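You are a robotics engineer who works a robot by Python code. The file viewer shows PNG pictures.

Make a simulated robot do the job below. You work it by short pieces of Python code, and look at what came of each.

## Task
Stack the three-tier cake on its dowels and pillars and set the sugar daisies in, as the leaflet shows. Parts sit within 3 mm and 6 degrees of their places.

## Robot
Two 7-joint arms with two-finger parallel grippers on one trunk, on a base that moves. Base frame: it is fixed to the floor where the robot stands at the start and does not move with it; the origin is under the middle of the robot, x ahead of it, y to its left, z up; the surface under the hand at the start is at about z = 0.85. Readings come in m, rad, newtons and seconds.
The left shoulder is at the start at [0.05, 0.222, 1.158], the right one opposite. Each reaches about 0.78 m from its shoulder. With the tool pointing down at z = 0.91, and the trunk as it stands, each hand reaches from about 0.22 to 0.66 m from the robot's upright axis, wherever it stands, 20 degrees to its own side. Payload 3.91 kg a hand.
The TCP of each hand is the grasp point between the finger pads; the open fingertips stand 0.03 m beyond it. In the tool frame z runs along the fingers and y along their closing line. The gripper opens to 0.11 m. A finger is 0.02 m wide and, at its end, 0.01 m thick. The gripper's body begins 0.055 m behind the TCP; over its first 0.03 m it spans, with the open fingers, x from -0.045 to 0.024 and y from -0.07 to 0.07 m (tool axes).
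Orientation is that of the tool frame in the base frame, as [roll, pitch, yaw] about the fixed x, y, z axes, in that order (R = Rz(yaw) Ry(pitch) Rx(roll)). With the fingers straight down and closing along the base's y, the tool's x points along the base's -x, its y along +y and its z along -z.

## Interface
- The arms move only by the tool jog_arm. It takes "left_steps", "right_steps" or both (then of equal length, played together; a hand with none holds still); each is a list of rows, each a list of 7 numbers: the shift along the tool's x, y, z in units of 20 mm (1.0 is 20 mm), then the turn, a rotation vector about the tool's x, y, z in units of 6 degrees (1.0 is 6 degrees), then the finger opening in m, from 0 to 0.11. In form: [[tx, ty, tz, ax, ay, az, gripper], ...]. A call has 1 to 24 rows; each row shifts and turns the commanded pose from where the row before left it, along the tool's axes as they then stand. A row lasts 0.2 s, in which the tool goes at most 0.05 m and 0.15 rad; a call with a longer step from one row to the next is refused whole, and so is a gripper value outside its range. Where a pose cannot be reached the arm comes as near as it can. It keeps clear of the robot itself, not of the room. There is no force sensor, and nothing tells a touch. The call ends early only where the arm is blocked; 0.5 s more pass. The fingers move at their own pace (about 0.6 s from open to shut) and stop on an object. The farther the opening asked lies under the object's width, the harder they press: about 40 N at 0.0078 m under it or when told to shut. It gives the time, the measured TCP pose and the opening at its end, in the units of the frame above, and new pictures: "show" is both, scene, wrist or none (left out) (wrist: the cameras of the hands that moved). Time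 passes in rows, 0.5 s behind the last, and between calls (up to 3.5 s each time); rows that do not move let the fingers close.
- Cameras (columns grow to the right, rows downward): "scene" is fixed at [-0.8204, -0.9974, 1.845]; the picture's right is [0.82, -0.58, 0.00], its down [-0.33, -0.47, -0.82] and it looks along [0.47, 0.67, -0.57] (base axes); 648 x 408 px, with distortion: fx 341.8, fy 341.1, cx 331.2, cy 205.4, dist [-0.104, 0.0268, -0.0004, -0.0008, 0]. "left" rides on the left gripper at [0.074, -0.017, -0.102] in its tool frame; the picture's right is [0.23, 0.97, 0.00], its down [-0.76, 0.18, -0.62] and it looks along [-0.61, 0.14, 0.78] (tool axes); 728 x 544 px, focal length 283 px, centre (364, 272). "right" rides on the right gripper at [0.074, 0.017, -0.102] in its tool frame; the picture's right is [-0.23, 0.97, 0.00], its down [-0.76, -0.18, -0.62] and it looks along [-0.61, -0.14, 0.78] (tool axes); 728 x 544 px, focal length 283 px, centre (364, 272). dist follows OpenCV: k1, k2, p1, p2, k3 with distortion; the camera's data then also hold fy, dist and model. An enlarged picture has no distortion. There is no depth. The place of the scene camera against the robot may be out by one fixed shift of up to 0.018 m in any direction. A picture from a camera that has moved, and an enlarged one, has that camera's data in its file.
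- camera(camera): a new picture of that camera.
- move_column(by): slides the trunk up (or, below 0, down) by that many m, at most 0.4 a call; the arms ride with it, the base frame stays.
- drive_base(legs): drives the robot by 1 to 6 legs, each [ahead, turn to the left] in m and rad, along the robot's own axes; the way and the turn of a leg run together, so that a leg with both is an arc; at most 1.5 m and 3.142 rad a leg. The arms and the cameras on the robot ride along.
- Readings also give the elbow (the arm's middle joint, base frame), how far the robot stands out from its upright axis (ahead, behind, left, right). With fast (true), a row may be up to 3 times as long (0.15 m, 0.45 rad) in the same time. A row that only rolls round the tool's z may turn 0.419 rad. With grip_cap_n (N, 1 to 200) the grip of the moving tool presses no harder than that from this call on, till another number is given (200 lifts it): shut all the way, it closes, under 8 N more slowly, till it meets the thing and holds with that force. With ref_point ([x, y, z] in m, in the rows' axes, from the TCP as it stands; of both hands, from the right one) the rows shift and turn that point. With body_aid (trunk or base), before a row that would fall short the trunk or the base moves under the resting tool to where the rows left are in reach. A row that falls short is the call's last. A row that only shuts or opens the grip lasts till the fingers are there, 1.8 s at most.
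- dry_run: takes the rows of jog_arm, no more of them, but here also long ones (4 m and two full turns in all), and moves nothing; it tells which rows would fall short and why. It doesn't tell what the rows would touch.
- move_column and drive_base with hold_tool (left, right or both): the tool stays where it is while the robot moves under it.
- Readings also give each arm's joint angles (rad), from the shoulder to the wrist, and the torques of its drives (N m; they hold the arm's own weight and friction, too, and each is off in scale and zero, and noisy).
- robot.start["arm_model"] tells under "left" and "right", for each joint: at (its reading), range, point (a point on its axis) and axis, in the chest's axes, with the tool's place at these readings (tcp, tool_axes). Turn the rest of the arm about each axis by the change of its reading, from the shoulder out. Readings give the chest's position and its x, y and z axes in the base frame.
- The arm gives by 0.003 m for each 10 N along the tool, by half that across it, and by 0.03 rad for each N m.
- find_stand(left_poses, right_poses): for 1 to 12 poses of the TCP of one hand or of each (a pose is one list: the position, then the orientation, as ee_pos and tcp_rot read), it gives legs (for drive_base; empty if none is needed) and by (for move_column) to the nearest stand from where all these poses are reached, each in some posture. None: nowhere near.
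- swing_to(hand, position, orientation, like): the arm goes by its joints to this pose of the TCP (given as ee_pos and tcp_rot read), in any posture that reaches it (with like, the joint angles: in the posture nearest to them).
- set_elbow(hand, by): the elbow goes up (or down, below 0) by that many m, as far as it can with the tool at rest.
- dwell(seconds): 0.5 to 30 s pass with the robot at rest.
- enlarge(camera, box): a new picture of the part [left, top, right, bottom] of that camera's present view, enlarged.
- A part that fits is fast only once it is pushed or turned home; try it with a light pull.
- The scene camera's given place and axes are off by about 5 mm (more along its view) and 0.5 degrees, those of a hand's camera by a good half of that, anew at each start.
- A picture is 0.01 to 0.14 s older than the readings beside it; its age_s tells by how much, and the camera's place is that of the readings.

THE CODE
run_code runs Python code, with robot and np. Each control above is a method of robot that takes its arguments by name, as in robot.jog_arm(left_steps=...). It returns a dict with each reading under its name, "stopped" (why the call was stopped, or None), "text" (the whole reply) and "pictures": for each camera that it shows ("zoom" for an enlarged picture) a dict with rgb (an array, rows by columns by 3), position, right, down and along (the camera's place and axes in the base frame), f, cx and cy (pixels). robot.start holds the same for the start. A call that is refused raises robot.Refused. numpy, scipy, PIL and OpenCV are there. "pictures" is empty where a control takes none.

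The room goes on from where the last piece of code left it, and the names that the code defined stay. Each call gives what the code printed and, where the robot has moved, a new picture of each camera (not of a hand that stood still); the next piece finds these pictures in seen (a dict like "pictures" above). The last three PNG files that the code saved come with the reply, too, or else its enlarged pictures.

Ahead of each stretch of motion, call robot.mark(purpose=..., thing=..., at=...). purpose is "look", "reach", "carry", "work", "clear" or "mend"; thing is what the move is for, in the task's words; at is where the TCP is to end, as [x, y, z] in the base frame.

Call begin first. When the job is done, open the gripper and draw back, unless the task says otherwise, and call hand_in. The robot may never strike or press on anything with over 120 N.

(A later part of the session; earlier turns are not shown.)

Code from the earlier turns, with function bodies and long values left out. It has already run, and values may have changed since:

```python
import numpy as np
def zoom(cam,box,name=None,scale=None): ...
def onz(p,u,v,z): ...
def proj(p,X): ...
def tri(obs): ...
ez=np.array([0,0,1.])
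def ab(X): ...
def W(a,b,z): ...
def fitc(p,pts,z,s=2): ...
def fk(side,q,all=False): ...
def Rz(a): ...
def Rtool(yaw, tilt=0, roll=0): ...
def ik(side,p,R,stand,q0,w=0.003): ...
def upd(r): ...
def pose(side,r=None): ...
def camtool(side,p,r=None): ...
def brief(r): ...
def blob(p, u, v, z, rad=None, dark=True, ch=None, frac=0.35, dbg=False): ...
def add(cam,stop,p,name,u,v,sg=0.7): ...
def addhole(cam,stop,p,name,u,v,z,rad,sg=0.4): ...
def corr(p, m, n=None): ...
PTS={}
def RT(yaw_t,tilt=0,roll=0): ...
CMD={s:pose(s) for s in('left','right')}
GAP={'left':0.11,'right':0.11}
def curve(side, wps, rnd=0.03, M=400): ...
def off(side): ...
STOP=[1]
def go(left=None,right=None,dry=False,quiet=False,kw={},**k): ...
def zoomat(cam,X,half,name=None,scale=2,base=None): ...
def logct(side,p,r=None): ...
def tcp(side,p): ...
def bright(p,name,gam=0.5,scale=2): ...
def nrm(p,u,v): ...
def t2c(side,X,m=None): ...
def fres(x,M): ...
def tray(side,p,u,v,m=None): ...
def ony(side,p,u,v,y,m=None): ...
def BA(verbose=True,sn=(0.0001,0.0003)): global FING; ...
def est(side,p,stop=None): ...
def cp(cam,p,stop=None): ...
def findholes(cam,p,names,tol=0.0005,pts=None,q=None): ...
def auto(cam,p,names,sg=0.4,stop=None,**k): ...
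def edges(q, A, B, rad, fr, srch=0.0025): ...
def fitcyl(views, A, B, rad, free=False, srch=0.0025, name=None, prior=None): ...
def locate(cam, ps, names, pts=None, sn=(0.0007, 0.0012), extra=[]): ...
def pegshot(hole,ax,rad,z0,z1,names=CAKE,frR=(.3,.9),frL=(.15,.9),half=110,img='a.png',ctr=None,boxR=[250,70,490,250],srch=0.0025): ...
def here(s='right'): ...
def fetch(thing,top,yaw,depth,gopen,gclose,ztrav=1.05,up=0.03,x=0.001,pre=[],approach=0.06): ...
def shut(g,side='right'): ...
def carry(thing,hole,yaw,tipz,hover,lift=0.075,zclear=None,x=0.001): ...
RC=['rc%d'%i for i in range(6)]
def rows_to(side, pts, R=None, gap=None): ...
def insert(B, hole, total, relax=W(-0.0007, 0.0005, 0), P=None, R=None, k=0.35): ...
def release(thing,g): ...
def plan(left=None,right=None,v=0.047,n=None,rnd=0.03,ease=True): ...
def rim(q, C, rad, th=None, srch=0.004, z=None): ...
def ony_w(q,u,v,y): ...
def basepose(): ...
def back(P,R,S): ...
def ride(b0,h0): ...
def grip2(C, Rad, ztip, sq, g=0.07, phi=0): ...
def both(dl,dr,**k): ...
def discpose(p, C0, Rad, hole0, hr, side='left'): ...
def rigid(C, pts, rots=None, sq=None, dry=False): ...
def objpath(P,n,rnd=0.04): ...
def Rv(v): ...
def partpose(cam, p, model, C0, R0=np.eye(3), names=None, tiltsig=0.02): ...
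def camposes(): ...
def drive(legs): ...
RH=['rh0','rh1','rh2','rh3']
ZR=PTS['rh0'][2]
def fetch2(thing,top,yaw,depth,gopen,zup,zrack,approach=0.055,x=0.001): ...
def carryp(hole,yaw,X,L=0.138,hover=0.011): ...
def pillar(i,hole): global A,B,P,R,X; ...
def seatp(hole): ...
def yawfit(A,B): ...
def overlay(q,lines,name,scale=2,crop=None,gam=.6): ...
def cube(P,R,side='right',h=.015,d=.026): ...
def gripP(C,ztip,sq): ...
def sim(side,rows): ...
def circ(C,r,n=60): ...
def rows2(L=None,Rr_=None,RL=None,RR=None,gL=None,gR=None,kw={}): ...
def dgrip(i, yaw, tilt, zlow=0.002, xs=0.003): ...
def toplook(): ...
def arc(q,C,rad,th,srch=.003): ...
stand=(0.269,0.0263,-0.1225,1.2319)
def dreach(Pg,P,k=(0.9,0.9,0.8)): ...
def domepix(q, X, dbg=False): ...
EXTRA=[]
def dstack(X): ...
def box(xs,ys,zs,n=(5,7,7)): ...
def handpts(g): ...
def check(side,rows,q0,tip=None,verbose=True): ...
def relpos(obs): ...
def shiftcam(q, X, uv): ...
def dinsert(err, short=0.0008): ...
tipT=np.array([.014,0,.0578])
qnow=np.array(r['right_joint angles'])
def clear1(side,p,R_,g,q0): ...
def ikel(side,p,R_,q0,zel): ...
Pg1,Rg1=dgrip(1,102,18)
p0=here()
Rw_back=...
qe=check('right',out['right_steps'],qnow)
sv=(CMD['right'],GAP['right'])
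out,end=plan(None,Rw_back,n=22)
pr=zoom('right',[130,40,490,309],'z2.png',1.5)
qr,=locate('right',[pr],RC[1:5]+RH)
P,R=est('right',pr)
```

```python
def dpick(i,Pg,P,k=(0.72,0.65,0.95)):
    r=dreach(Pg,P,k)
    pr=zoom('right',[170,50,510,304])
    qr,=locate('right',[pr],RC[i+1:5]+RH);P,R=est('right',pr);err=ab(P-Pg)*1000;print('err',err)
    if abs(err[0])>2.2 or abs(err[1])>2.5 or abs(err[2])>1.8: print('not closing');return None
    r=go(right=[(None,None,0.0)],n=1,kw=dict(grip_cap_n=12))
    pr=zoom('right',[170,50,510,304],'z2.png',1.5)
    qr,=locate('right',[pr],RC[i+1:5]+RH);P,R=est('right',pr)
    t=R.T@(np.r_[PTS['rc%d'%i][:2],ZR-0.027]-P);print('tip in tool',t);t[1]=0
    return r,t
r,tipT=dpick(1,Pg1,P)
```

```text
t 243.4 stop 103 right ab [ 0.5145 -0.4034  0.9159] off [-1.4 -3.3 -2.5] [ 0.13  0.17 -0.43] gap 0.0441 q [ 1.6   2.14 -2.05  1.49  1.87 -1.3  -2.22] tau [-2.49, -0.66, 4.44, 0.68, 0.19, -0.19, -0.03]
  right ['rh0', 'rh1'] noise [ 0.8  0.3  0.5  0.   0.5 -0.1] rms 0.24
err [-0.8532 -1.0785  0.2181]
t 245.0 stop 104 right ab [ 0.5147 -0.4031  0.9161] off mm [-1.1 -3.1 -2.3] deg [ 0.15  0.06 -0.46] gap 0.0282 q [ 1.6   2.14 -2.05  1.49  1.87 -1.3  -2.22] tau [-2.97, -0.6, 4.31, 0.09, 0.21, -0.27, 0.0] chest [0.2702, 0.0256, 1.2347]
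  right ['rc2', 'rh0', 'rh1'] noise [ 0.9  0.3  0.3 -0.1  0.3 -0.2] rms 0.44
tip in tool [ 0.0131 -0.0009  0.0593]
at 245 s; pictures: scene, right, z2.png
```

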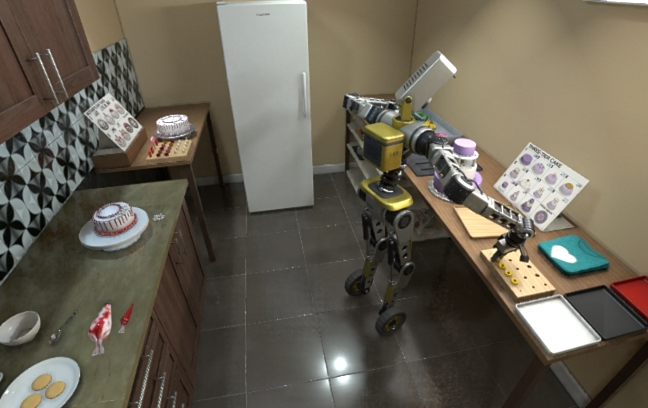

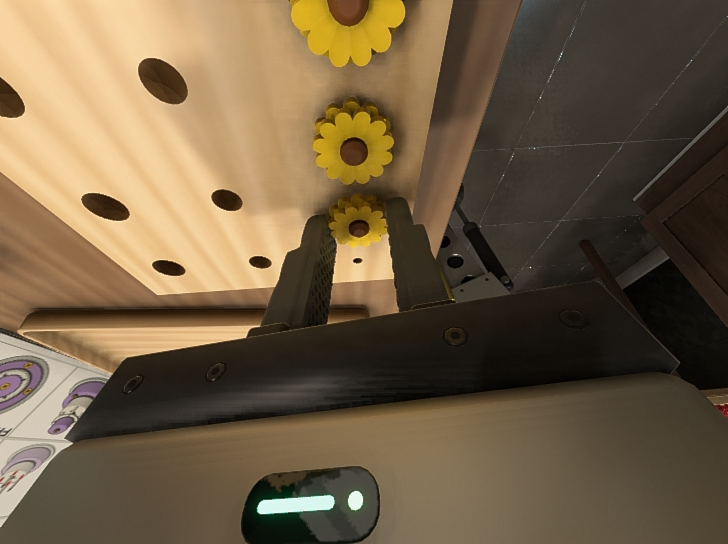

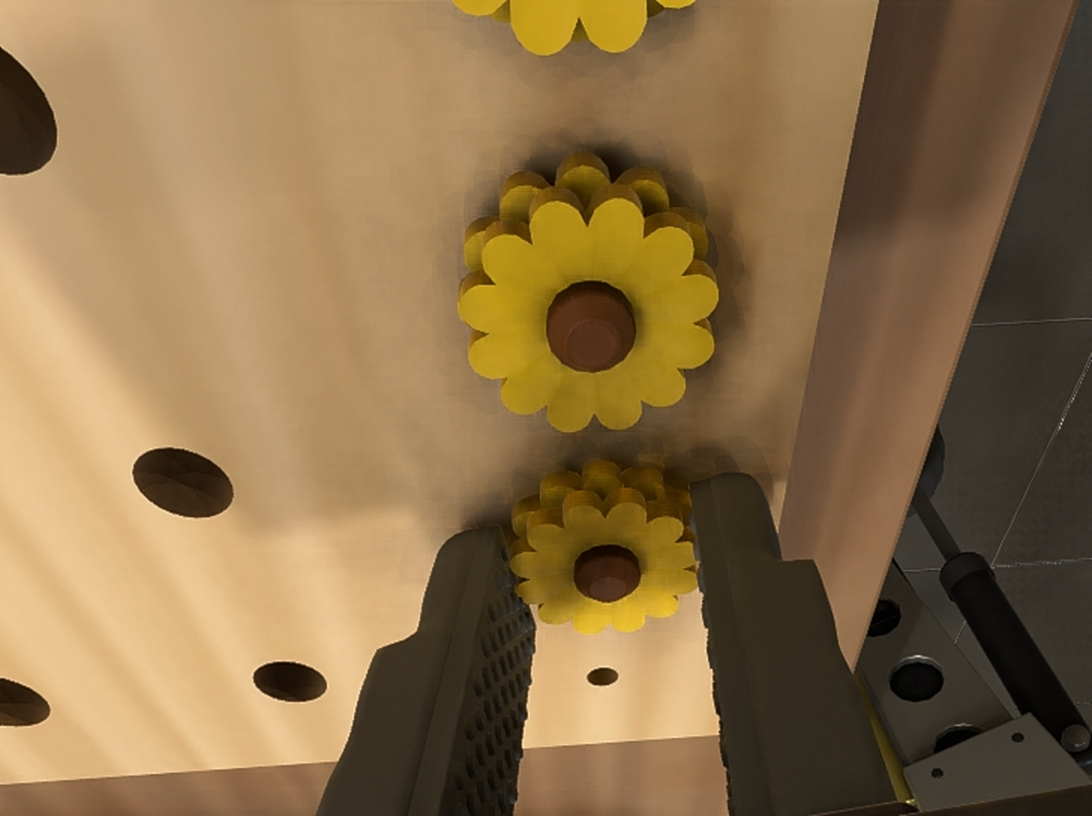

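```python
qnow=np.array(r['right_joint angles'])
R1d=RT(-78,18);Ph1=PTS['cd1']+0.015*ez-R1d@tipT+W(0,.002,0)
Pm=W(.548,.29,1.062);Rm=RT(-42,11)
RwA=[(here()+0.07*ez,None),(W(.60,-.17,1.03),RT(75,4)),(W(.585,-.01,1.05),RT(50,-2)),(W(.53,.11,1.06),RT(20,2)),(W(.514,.21,1.062),RT(-10,6)),(Pm,Rm)]
out,end=plan(None,RwA,n=24);rows=np.array(out['right_steps'])
print('max step',np.linalg.norm(rows[:,:3],axis=1).max()*.02,np.linalg.norm(rows[:,3:6],axis=1).max()*np.radians(6))
q=check('right',out['right_steps'],qnow,tipT)
sv=CMD['right']
for dz in (.06,.08,.10):
    q2=ikel('right',Pm,Rm,q,ik('right',Pm,Rm,stand,q)[2][2]+dz);print(dz,q2.round(2))
    CMD['right']=(Pm,Rm)
    RwB=[(Ph1+W(-.015,.016,.038),RT(-74,17)),(Ph1,R1d)]
    o2,_=plan(None,RwB,n=10);q2=check('right',o2['right_steps'],q2,tipT,verbose=dz==.08)
    clear1('right',Ph1,R1d,.03,q2);clear1('right',Ph1-.0415*ez,R1d,.04,q2)
CMD['right']=sv
```

```text
max step 0.048176029757179786 0.14452808927153865
[ 0.516 -0.4    0.938] [ 1.57  2.16 -1.95  1.54  1.86 -1.36 -2.18] e0.000 el [ 0.28 -0.35  1.23] {'fing': 427, 'body': 441, 'cam': 514, 'wrist': 476, 'fore': 498, 'tip': 446}
[ 0.517 -0.398  0.974] [ 1.53  2.2  -1.81  1.59  1.86 -1.46 -2.14] e0.000 el [ 0.27 -0.35  1.23] {'fing': 430, 'body': 451, 'cam': 523, 'wrist': 483, 'fore': 507, 'tip': 446}
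[ 0.528 -0.367  0.994] [ 1.5   2.22 -1.73  1.75  1.84 -1.45 -1.93] e0.000 el [ 0.26 -0.35  1.24] {'fing': 405, 'body': 423, 'cam': 498, 'wrist': 455, 'fore': 484, 'tip': 418}
[ 0.544 -0.322  1.002] [ 1.48  2.22 -1.69  1.93  1.79 -1.4  -1.65] e0.000 el [ 0.27 -0.35  1.24] {'fing': 365, 'body': 379, 'cam': 454, 'wrist': 411, 'fore': 438, 'tip': 377}
[ 0.561 -0.278  1.011] [ 1.47  2.17 -1.65  2.08  1.73 -1.38 -1.35] e0.000 el [ 0.28 -0.35  1.25] {'fing': 327, 'body': 337, 'cam': 412, 'wrist': 368, 'fore': 387, 'tip': 336}
[ 0.577 -0.233  1.019] [ 1.47  2.08 -1.6   2.2   1.66 -1.38 -1.03] e0.000 el [ 0.31 -0.36  1.24] {'fing': 289, 'body': 298, 'cam': 371, 'wrist': 324, 'fore': 337, 'tip': 296}
[ 0.593 -0.188  1.027] [ 1.47  1.94 -1.56  2.28  1.61 -1.42 -0.71] e0.000 el [ 0.35 -0.36  1.24] {'fing': 245, 'body': 258, 'cam': 329, 'wrist': 274, 'fore': 288, 'tip': 258}
[ 0.597 -0.142  1.034] [ 1.48  1.79 -1.53  2.35  1.57 -1.48 -0.37] e0.000 el [ 0.39 -0.36  1.24] {'fing': 201, 'body': 211, 'cam': 286, 'wrist': 226, 'fore': 242, 'tip': 218}
[ 0.593 -0.094  1.039] [ 1.5   1.61 -1.51  2.41  1.57 -1.54 -0.  ] e0.000 el [ 0.44 -0.35  1.23] {'fing': 159, 'body': 162, 'cam': 235, 'wrist': 181, 'fore': 195, 'tip': 175}
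[ 0.588 -0.047  1.045] [ 1.52  1.4  -1.5   2.43  1.59 -1.6   0.35] e0.000 el [ 0.5  -0.32  1.23] {'fing': 122, 'body': 115, 'cam': 186, 'wrist': 138, 'fore': 152, 'tip': 134}
[ 0.581 -0.003  1.05 ] [ 1.54  1.2  -1.5   2.42  1.61 -1.63  0.67] e0.000 el [ 0.55 -0.29  1.23] {'fing': 98, 'body': 76, 'cam': 146, 'wrist': 101, 'fore': 119, 'tip': 101}
[0.567 0.03  1.053] [ 1.55  1.07 -1.5   2.44  1.61 -1.62  0.97] e0.000 el [ 0.58 -0.26  1.23] {'fing': 76, 'body': 55, 'cam': 125, 'wrist': 79, 'fore': 103, 'tip': 81}
[0.551 0.063 1.056] [ 1.56  0.92 -1.5   2.44  1.61 -1.62  1.27] e0.000 el [ 0.6  -0.22  1.23] {'fing': 57, 'body': 42, 'cam': 111, 'wrist': 64, 'fore': 94, 'tip': 68}
[0.537 0.096 1.059] [ 1.58  0.77 -1.5   2.43  1.6  -1.62  1.55] e0.000 el [ 0.62 -0.18  1.23] {'fing': 46, 'body': 36, 'cam': 105, 'wrist': 56, 'fore': 90, 'tip': 63}
[0.527 0.126 1.06 ] [ 1.59  0.63 -1.51  2.38  1.59 -1.62  1.79] e0.000 el [ 0.64 -0.14  1.24] {'fing': 39, 'body': 29, 'cam': 101, 'wrist': 50, 'fore': 87, 'tip': 60}
[0.523 0.153 1.061] [ 1.6   0.5  -1.52  2.32  1.57 -1.63  1.99] e0.000 el [ 0.64 -0.1   1.24] {'fing': 34, 'body': 26, 'cam': 98, 'wrist': 47, 'fore': 83, 'tip': 53}
[0.519 0.18  1.061] [ 1.61  0.39 -1.53  2.24  1.57 -1.64  2.18] e0.000 el [ 0.65 -0.07  1.24] {'fing': 35, 'body': 28, 'cam': 100, 'wrist': 49, 'fore': 78, 'tip': 47}
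[0.516 0.207 1.062] [ 1.62  0.28 -1.54  2.16  1.56 -1.66  2.34] e0.000 el [ 0.64 -0.04  1.25] {'fing': 39, 'body': 33, 'cam': 105, 'wrist': 55, 'fore': 73, 'tip': 49}
[0.522 0.229 1.062] [ 1.63  0.2  -1.55  2.06  1.56 -1.67  2.46] e0.000 el [ 0.64 -0.01  1.25] {'fing': 38, 'body': 34, 'cam': 105, 'wrist': 56, 'fore': 68, 'tip': 52}
[0.531 0.249 1.062] [ 1.63  0.13 -1.56  1.95  1.56 -1.69  2.56] e0.000 el [0.64 0.01 1.25] {'fing': 37, 'body': 35, 'cam': 106, 'wrist': 58, 'fore': 65, 'tip': 50}
[0.538 0.267 1.062] [ 1.64  0.08 -1.57  1.85  1.56 -1.71  2.64] e0.000 el [0.63 0.02 1.25] {'fing': 39, 'body': 39, 'cam': 109, 'wrist': 62, 'fore': 63, 'tip': 52}
[0.543 0.279 1.062] [ 1.64  0.03 -1.58  1.77  1.56 -1.72  2.69] e0.000 el [0.63 0.03 1.25] {'fing': 42, 'body': 43, 'cam': 113, 'wrist': 67, 'fore': 62, 'tip': 55}
[0.547 0.287 1.062] [ 1.64  0.   -1.58  1.72  1.56 -1.72  2.73] e0.000 el [0.63 0.04 1.25] {'fing': 44, 'body': 47, 'cam': 116, 'wrist': 70, 'fore': 62, 'tip': 57}
[0.548 0.29  1.062] [ 1.64 -0.01 -1.58  1.71  1.57 -1.73  2.74] e0.000 el [0.63 0.04 1.25] {'fing': 45, 'body': 48, 'cam': 117, 'wrist': 72, 'fore': 62, 'tip': 58}
0.06 [ 1.86 -0.03 -1.78  1.71  1.76 -1.5   2.72]
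[0.646 0.305 1.017] [ 1.73 -0.16 -1.93  1.15  1.81 -1.6   2.9 ] e0.0000 el [0.6  0.08 1.27] wr [0.63 0.36 1.2 ] {'fing': 11, 'body': 11, 'cam': 89, 'wrist': 45, 'fore': 36}
[0.646 0.305 0.976] [ 1.65 -0.18 -1.98  1.12  1.76 -1.54  2.91] e0.0000 el [0.6  0.09 1.25] wr [0.63 0.36 1.16] {'fing': 2, 'body': 11, 'cam': 86, 'wrist': 30, 'fore': 3}
0.08 [ 1.94 -0.05 -1.85  1.71  1.83 -1.42  2.7 ]
[0.554 0.292 1.062] [ 1.93 -0.06 -1.85  1.67  1.83 -1.43  2.71] e0.000 el [0.6  0.05 1.33] {'fing': 43, 'body': 46, 'cam': 115, 'wrist': 70, 'fore': 91, 'tip': 56}
[0.565 0.296 1.061] [ 1.93 -0.07 -1.87  1.61  1.85 -1.45  2.74] e0.000 el [0.6  0.06 1.33] {'fing': 39, 'body': 43, 'cam': 112, 'wrist': 67, 'fore': 89, 'tip': 51}
[0.579 0.302 1.059] [ 1.92 -0.1  -1.89  1.53  1.87 -1.48  2.76] e0.000 el [0.6  0.06 1.33] {'fing': 34, 'body': 41, 'cam': 109, 'wrist': 65, 'fore': 86, 'tip': 46}
[0.593 0.307 1.058] [ 1.9  -0.12 -1.9   1.43  1.88 -1.5   2.79] e0.000 el [0.6  0.07 1.32] {'fing': 32, 'body': 40, 'cam': 107, 'wrist': 65, 'fore': 83, 'tip': 43}
[0.608 0.312 1.057] [ 1.89 -0.15 -1.92  1.34  1.9  -1.53  2.82] e0.000 el [0.6  0.08 1.32] {'fing': 31, 'body': 41, 'cam': 107, 'wrist': 66, 'fore': 81, 'tip': 42}
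[0.622 0.317 1.055] [ 1.87 -0.18 -1.94  1.23  1.92 -1.56  2.84] e0.000 el [0.59 0.09 1.31] {'fing': 30, 'body': 43, 'cam': 109, 'wrist': 68, 'fore': 77, 'tip': 42}
[0.633 0.316 1.045] [ 1.84 -0.19 -1.97  1.17  1.92 -1.57  2.86] e0.000 el [0.59 0.09 1.3 ] {'fing': 24, 'body': 38, 'cam': 104, 'wrist': 64, 'fore': 67, 'tip': 39}
[0.64  0.311 1.032] [ 1.81 -0.19 -1.99  1.15  1.91 -1.56  2.87] e0.000 el [0.6  0.09 1.29] {'fing': 18, 'body': 24, 'cam': 96, 'wrist': 56, 'fore': 55, 'tip': 29}
[0.644 0.306 1.021] [ 1.79 -0.18 -2.01  1.15  1.9  -1.54  2.88] e0.000 el [0.6  0.09 1.29] {'fing': 13, 'body': 14, 'cam': 91, 'wrist': 48, 'fore': 45, 'tip': 18}
[0.646 0.305 1.017] [ 1.78 -0.18 -2.01  1.15  1.9  -1.54  2.89] e0.000 el [0.6  0.09 1.28] {'fing': 11, 'body': 11, 'cam': 89, 'wrist': 45, 'fore': 41, 'tip': 14}
[0.646 0.305 1.017] [ 1.78 -0.18 -2.01  1.15  1.9  -1.54  2.89] e0.0000 el [0.6  0.09 1.28] wr [0.63 0.36 1.2 ] {'fing': 11, 'body': 11, 'cam': 89, 'wrist': 45, 'fore': 41}
[0.646 0.305 0.976] [ 1.7  -0.2  -2.06  1.12  1.86 -1.48  2.89] e0.0000 el [0.6  0.1  1.26] wr [0.63 0.36 1.16] {'fing': 2, 'body': 11, 'cam': 86, 'wrist': 30, 'fore': 8}
0.1 [ 2.02 -0.07 -1.92  1.71  1.9  -1.34  2.67]
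[0.646 0.305 1.017] [ 1.84 -0.21 -2.1   1.15  1.99 -1.48  2.86] e0.0000 el [0.59 0.09 1.3 ] wr [0.63 0.36 1.2 ] {'fing': 11, 'body': 11, 'cam': 89, 'wrist': 45, 'fore': 45}
[0.646 0.305 0.976] [ 1.76 -0.23 -2.15  1.12  1.95 -1.42  2.87] e0.0000 el [0.59 0.1  1.27] wr [0.63 0.36 1.16] {'fing': 2, 'body': 11, 'cam': 86, 'wrist': 30, 'fore': 13}
at 245 s; pictures: none, as the robot has not moved
```

```python
print(robot.dry_run(**out)['text'])
robot.mark(purpose='carry',thing='sugar daisy',at=[float(x) for x in Ph1-0.041*ez])
r=go(right=RwA,n=24)
print(ab(np.array(r['right_elbow'])))
r=upd(robot.set_elbow(hand='right',by=0.11));STOP[0]+=1
print(r['text']);print(ab(np.array(r['right_elbow'])),off('right'))
qnow=np.array(r['right_joint angles'])
o2,_=plan(None,RwB,n=10);q2=check('right',o2['right_steps'],qnow,tipT)
clear1('right',Ph1-.0415*ez,R1d,.04,q2)
print(robot.dry_run(**o2)['text'])
zoom('left',[200,0,600,299],'z1.png',1.5)
```

```text
every row is in reach
t 250.3 stop 105 right ab [0.5502 0.2884 1.0606] off mm [ 2.2 -1.6 -1.4] deg [ 0.05  0.03 -0.12] gap 0.0282 q [ 1.59  0.   -1.55  1.71  1.52 -1.76  2.74] tau [13.38, 0.16, 4.74, 0.72, -0.21, -0.15, 0.01] chest [0.2714, 0.0262, 1.2364]
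[0.6261 0.0423 1.2417]
t: 251.6
left_ee_pos: [0.6841, 0.2935, 1.1308]
left_tcp_rot: [-3.131, -1.397, -1.617]
left_finger_gap: 0.1103
left_joint angles: [0.953, 1.531, -1.155, 1.66, -0.175, 1.33, -1.737]
left_joint torques: [6.1, 5.81, 5.71, 0.37, 0.96, 0.17, 0.02]
left_elbow: [0.4108, 0.5296, 1.2226]
right_ee_pos: [0.6192, 0.0388, 1.059]
right_tcp_rot: [-3.142, 0.189, 1.986]
right_finger_gap: 0.0282
right_joint angles: [2.009, -0.07, -1.92, 1.714, 1.894, -1.335, 2.681]
right_joint torques: [12.56, 2.76, 3.95, -2.06, -0.19, -0.33, -0.1]
right_elbow: [0.5643, -0.1924, 1.3514]
trunk travel left (down, up): [-0.475, 0.007]
robot x, y, heading: [0.2656, 0.024, -0.123]
stands out: [0.448, 0.293, 0.569, 0.293]
chest position: [0.27, 0.0265, 1.2336]
chest axes: [[0.9926, -0.1218, -0.0002], [0.1218, 0.9926, 0.0], [0.0001, -0.0001, 1.0]]
[0.5936 0.0558 1.3514] (array([ 0.8798, -0.7854, -3.    ]), array([ 0.1315,  0.1118, -0.0062]))
[0.554 0.292 1.062] [ 2.01 -0.08 -1.92  1.67  1.91 -1.35  2.69] e0.000 el [0.59 0.06 1.35] {'fing': 43, 'body': 46, 'cam': 115, 'wrist': 70, 'fore': 97, 'tip': 56}
[0.565 0.296 1.061] [ 2.   -0.1  -1.94  1.61  1.93 -1.38  2.71] e0.000 el [0.59 0.06 1.35] {'fing': 39, 'body': 43, 'cam': 112, 'wrist': 67, 'fore': 94, 'tip': 51}
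[0.579 0.302 1.059] [ 1.99 -0.12 -1.96  1.53  1.95 -1.4   2.74] e0.000 el [0.59 0.07 1.34] {'fing': 34, 'body': 41, 'cam': 109, 'wrist': 65, 'fore': 91, 'tip': 46}
[0.593 0.307 1.058] [ 1.97 -0.15 -1.98  1.43  1.97 -1.44  2.77] e0.000 el [0.59 0.08 1.34] {'fing': 32, 'body': 40, 'cam': 107, 'wrist': 65, 'fore': 88, 'tip': 43}
[0.608 0.312 1.057] [ 1.95 -0.18 -2.    1.34  1.99 -1.47  2.79] e0.000 el [0.59 0.08 1.33] {'fing': 31, 'body': 41, 'cam': 107, 'wrist': 66, 'fore': 85, 'tip': 42}
[0.622 0.317 1.055] [ 1.92 -0.21 -2.02  1.23  2.01 -1.5   2.81] e0.000 el [0.59 0.09 1.32] {'fing': 30, 'body': 43, 'cam': 109, 'wrist': 68, 'fore': 82, 'tip': 42}
[0.633 0.316 1.045] [ 1.89 -0.22 -2.05  1.17  2.01 -1.51  2.84] e0.000 el [0.59 0.1  1.31] {'fing': 24, 'body': 38, 'cam': 104, 'wrist': 64, 'fore': 73, 'tip': 39}
[0.64  0.311 1.032] [ 1.86 -0.22 -2.07  1.15  2.   -1.5   2.85] e0.000 el [0.59 0.1  1.31] {'fing': 18, 'body': 24, 'cam': 96, 'wrist': 56, 'fore': 59, 'tip': 29}
[0.644 0.306 1.021] [ 1.84 -0.21 -2.09  1.15  1.99 -1.49  2.86] e0.000 el [0.59 0.09 1.3 ] {'fing': 13, 'body': 14, 'cam': 91, 'wrist': 48, 'fore': 49, 'tip': 18}
[0.646 0.305 1.017] [ 1.84 -0.21 -2.1   1.15  1.99 -1.48  2.87] e0.000 el [0.59 0.09 1.3 ] {'fing': 11, 'body': 11, 'cam': 89, 'wrist': 45, 'fore': 45, 'tip': 14}
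[0.646 0.305 0.976] [ 1.75 -0.23 -2.15  1.12  1.95 -1.42  2.87] e0.0000 el [0.59 0.1  1.27] wr [0.63 0.36 1.16] {'fing': 2, 'body': 11, 'cam': 86, 'wrist': 30, 'fore': 13}
every row is in reach
at 252 s; pictures: scene, right, z1.png
```

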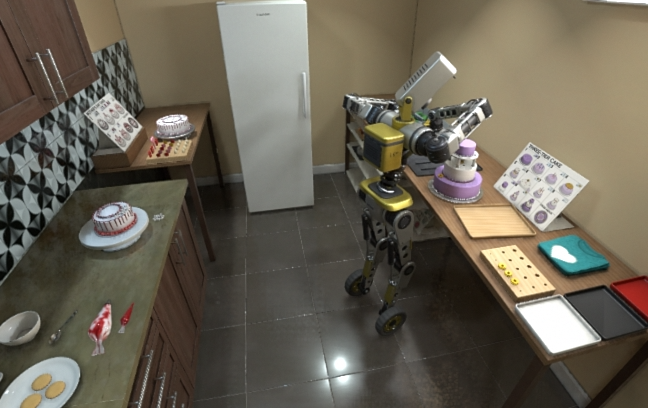

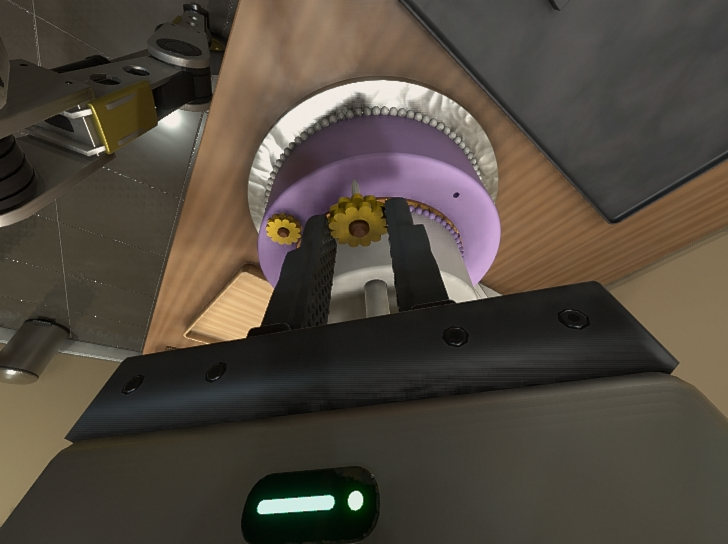

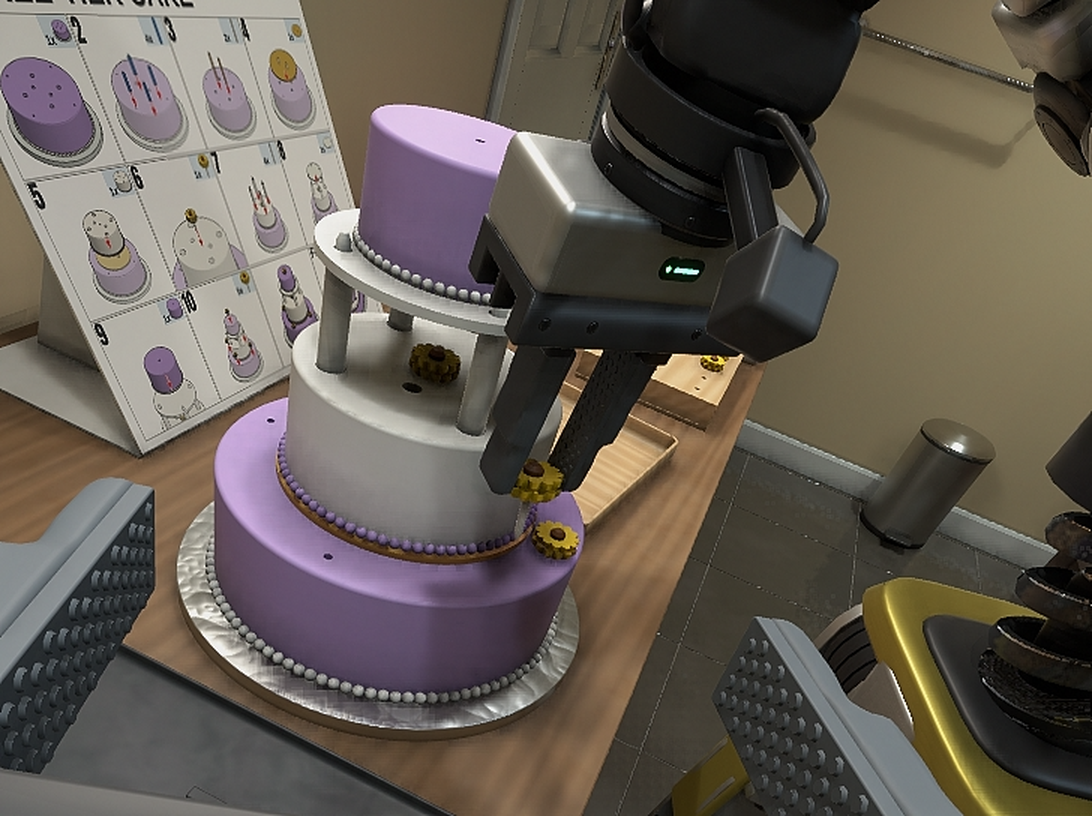

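```python
r=go(right=RwB,n=10)
print('elbow',ab(np.array(r['right_elbow'])))
Hc=PTS['cd1']
pr=zoom('right',[270,130,450,265],'z2.png',2)
pl_=zoomat('left',Hc+0.02*ez,45,'z1.png',2)
zoomat('scene',W(.63,.22,1.13),50,'z3.png',1.5)
```

```text
t 254.0 stop 107 right ab [0.6458 0.3025 1.0142] off mm [-0.  -2.3 -2.9] deg [ 0.18 -0.27 -0.07] gap 0.0282 q [ 1.83 -0.2  -2.1   1.17  1.98 -1.47  2.88] tau [16.43, 1.99, 3.51, -1.68, -0.16, -0.28, 0.03] chest [0.2699, 0.0265, 1.2337]
elbow [0.5977 0.0918 1.2978]
at 254 s; pictures: scene, right, z2.png, z1.png, z3.png
```

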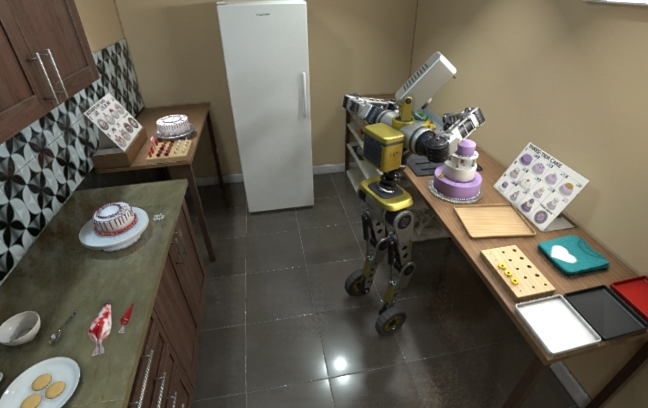

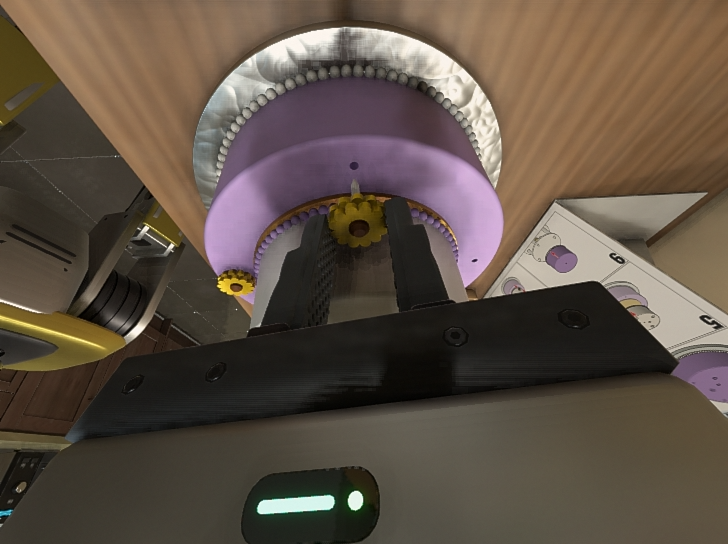

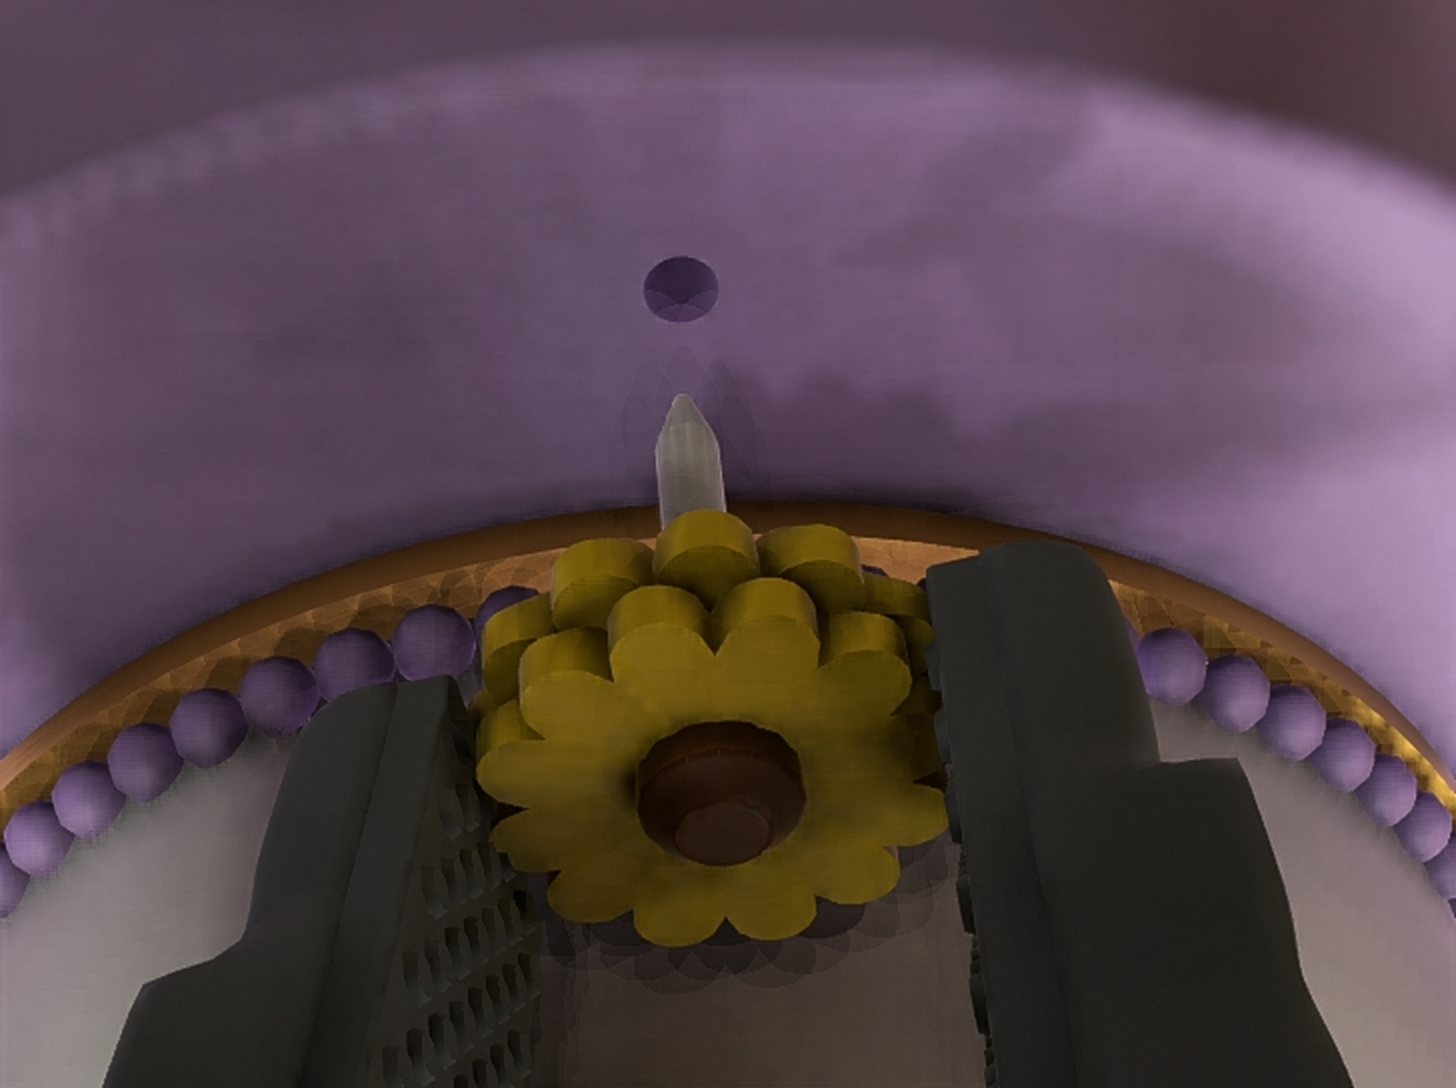

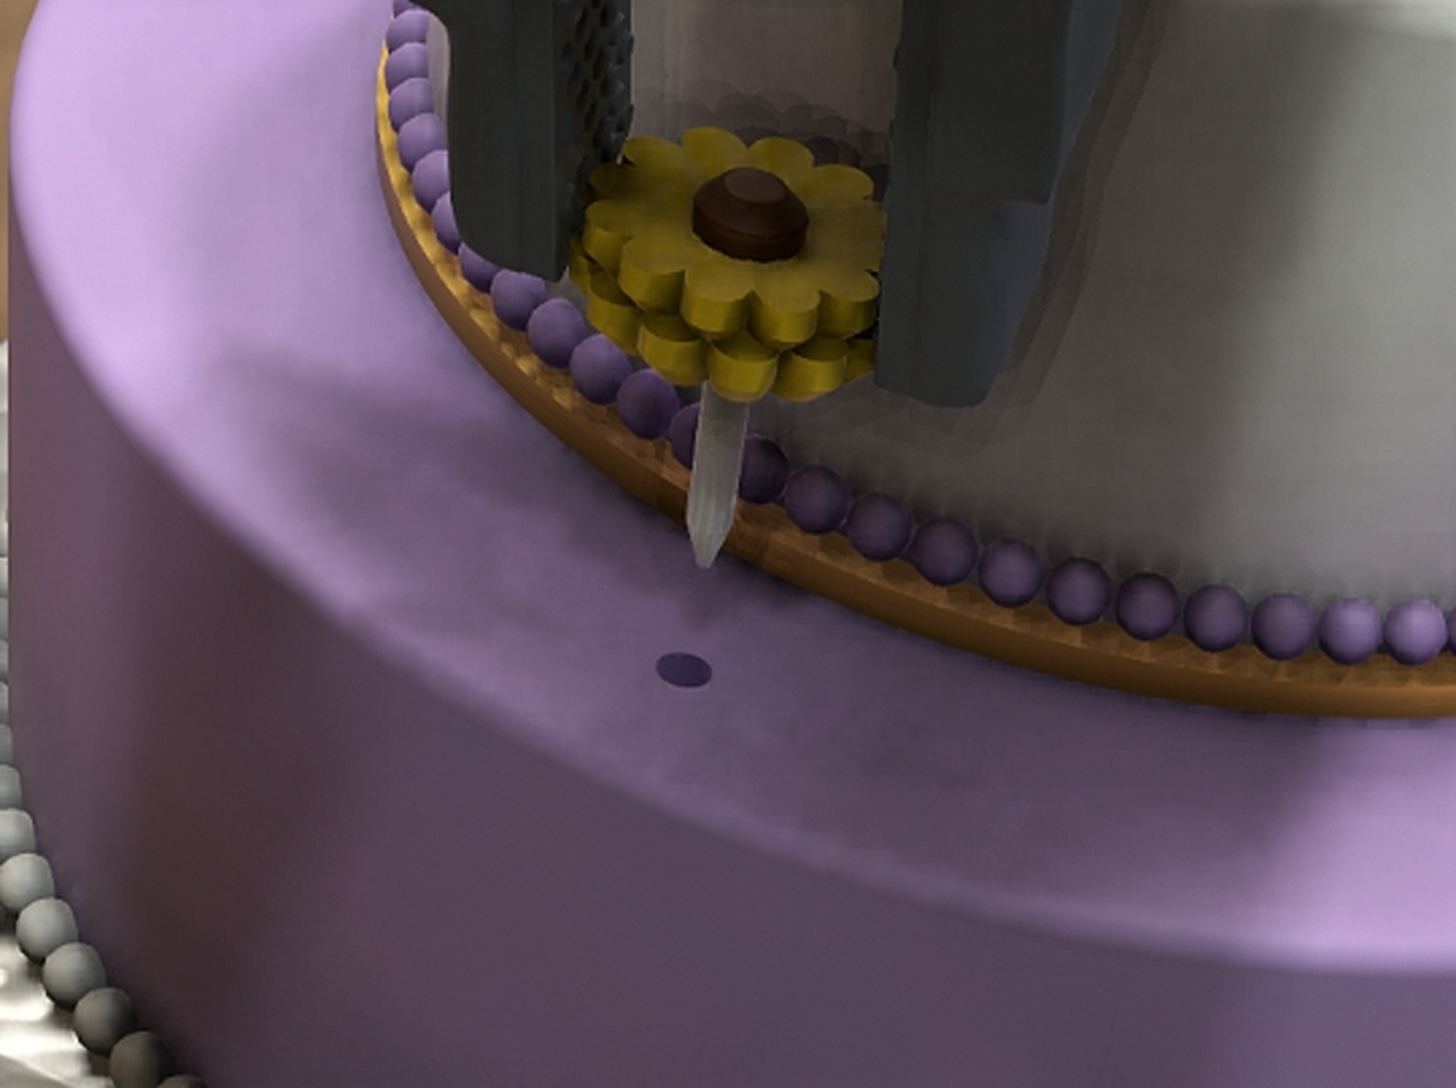

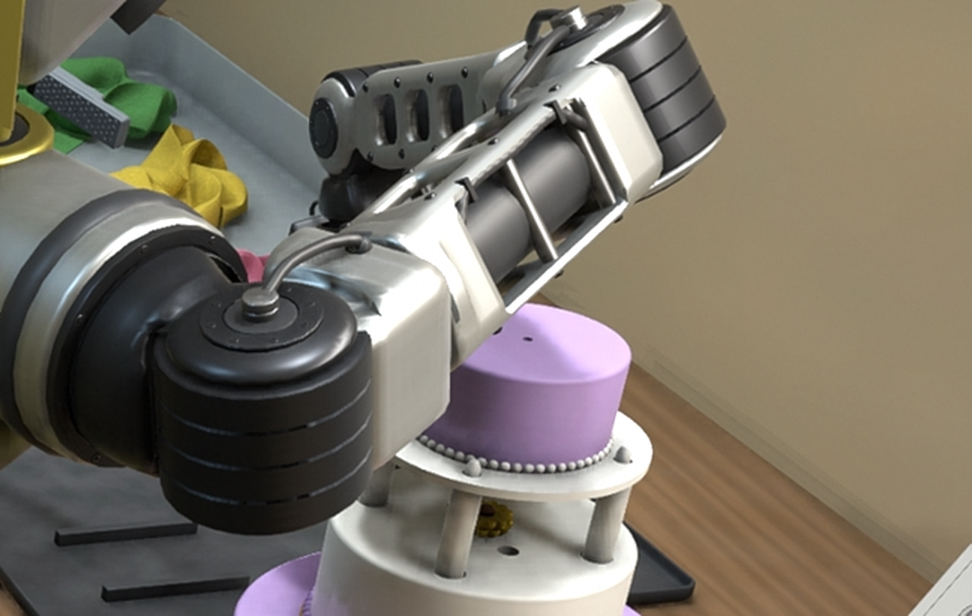

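```python
def tipfix(Hc,pr,hr_,tr_,dome,other=None,tipz=None):
    qr0=cp('right',pr);qr=shiftcam(qr0,Hc,np.array(hr_)/2);print('right cam shift',ab(qr['position']-qr0['position'])*1000)
    P,R=est('right',pr);P=P+qr['position']-qr0['position']
    # one-view estimate: tip on the ray, at the height known from the grip
    zt=(P+R@tipT)[2];B1=onz(qr,tr_[0]/2,tr_[1]/2,zt);print('one view: tip-hole',ab(B1-Hc)*1000,'from grip',ab(P+R@tipT-Hc)*1000)
    B=B1
    if other:
        cam,p,h2,t2=other;q2=shiftcam(cp(cam,p),Hc,np.array(h2)/2)
        B,e=tri([(qr,tr_[0]/2,tr_[1]/2),(q2,t2[0]/2,t2[1]/2)]);print('two views: tip-hole',ab(B-Hc)*1000,np.array(e)*1000,'in tool',R.T@(B-P))
    o=qr['position'];d=onz(qr,dome[0]/2,dome[1]/2,B[2]+.04)-o;d/=np.linalg.norm(d);b_=d@(B-o);s=b_-np.sqrt(b_**2-((B-o)@(B-o)-.0401**2));D=o+s*d
    print('tilt',np.degrees(ab(D-B)[:2]/.04),'tcp off',ab(P-here())*1000)
    return B,B1
B,B1=tipfix(Hc,pr,(681,289),(683,393),(722,831),('left',pl_,(684,670),(704,569)))
qnow=np.array(r['right_joint angles'])
clear1('right',here()-.038*ez,R1d,.04,qnow)
pz=zoom('left',[250,0,510,194],'z1.png',2)
```

```text
right cam shift [-0.9204  0.1234 -0.1153]
one view: tip-hole [-0.5943  0.6198 12.6315] from grip [-0.6105  0.091  12.6315]
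two views: tip-hole [-0.6442  0.1128 12.1335] [0.1161 0.1161] in tool [ 0.0133 -0.      0.0597]
tilt [-0.0211 -1.5375] tcp off [-0.7759 -2.234  -2.3421]
[0.646 0.305 0.979] [ 1.76 -0.23 -2.14  1.12  1.95 -1.43  2.87] e0.0000 el [0.59 0.1  1.27] wr [0.63 0.36 1.16] {'fing': 5, 'body': 11, 'cam': 87, 'wrist': 30, 'fore': 16}
at 254 s; pictures: z1.png
```

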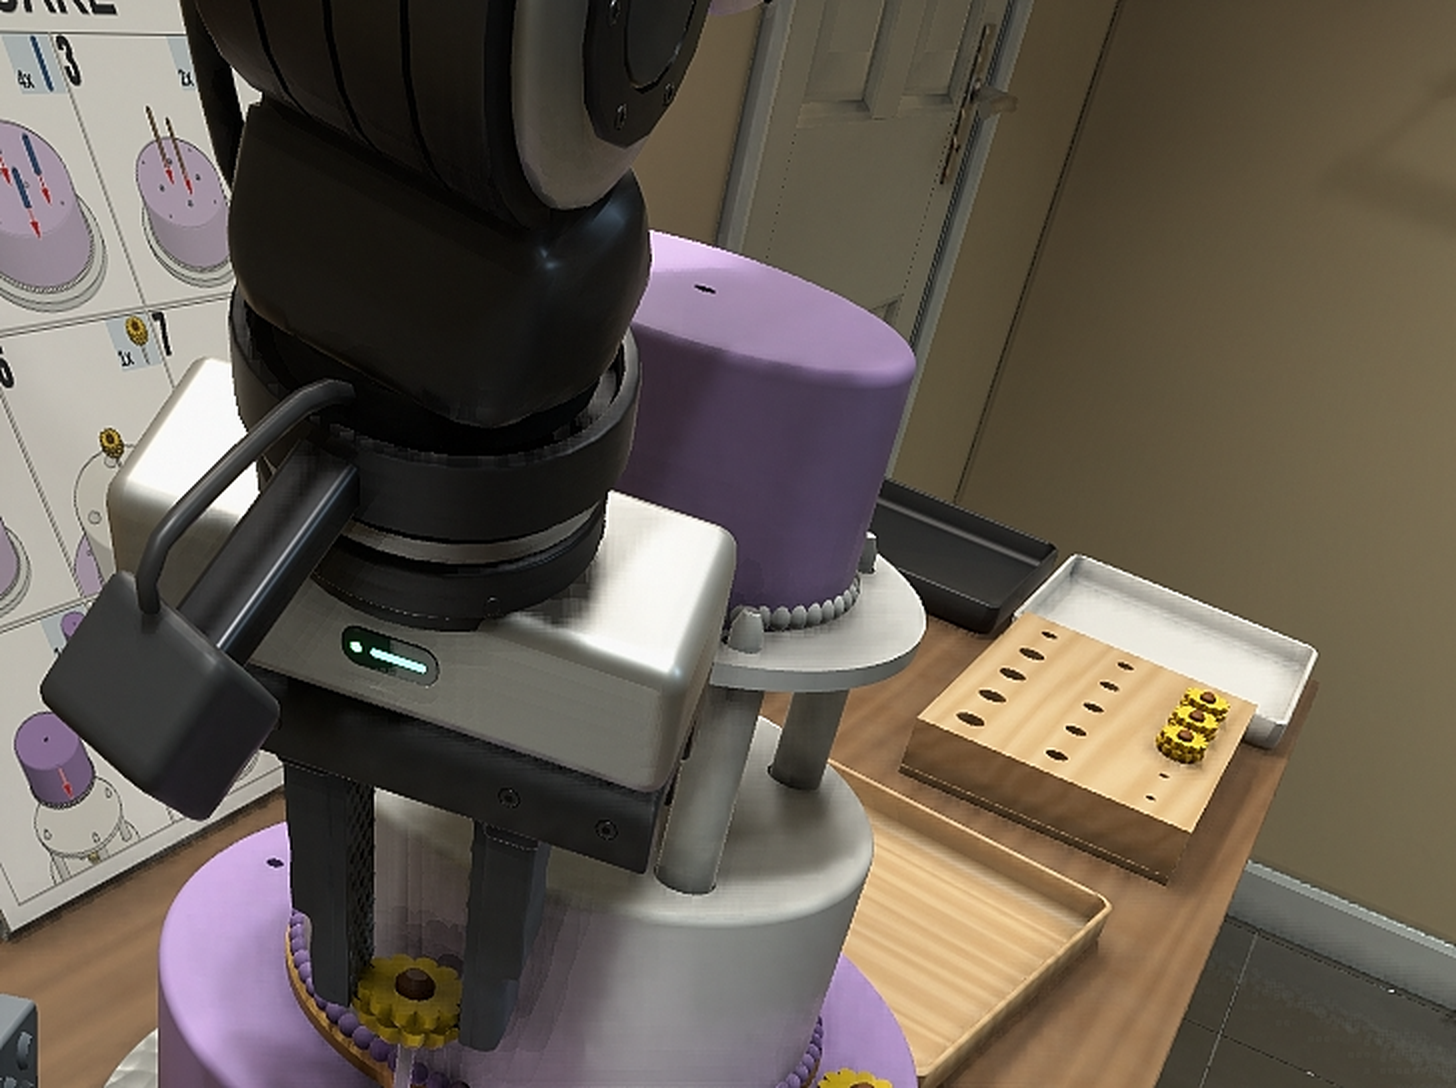

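```python
r=dinsert(W(-.0006,-.0001,.0122),short=0.0005)
print('elbow',ab(np.array(r['right_elbow'])))
pr=zoom('right',[270,130,450,265],'z2.png',1.5)
pl_=zoomat('left',Hc+0.02*ez,45,'z1.png',1.5)
P,R=est('right',pr);print('tip-hole',ab(P+R@[.0133,0,.0595]-Hc)*1000)
```

```text
t 255.7 stop 108 right ab [0.6473 0.3024 0.9767] off [ 0.9 -2.5 -2.2] [ 0.18 -0.27 -0.07] gap 0.0282 q [ 1.77 -0.22 -2.15  1.14  1.96 -1.41  2.88] tau [16.08, 0.89, 3.22, -2.14, -0.19, -0.27, 0.02]
elbow [0.5952 0.099  1.2779]
tip-hole [  0.9463   0.6131 -26.4237]
at 256 s; pictures: scene, right, z2.png, z1.png
```

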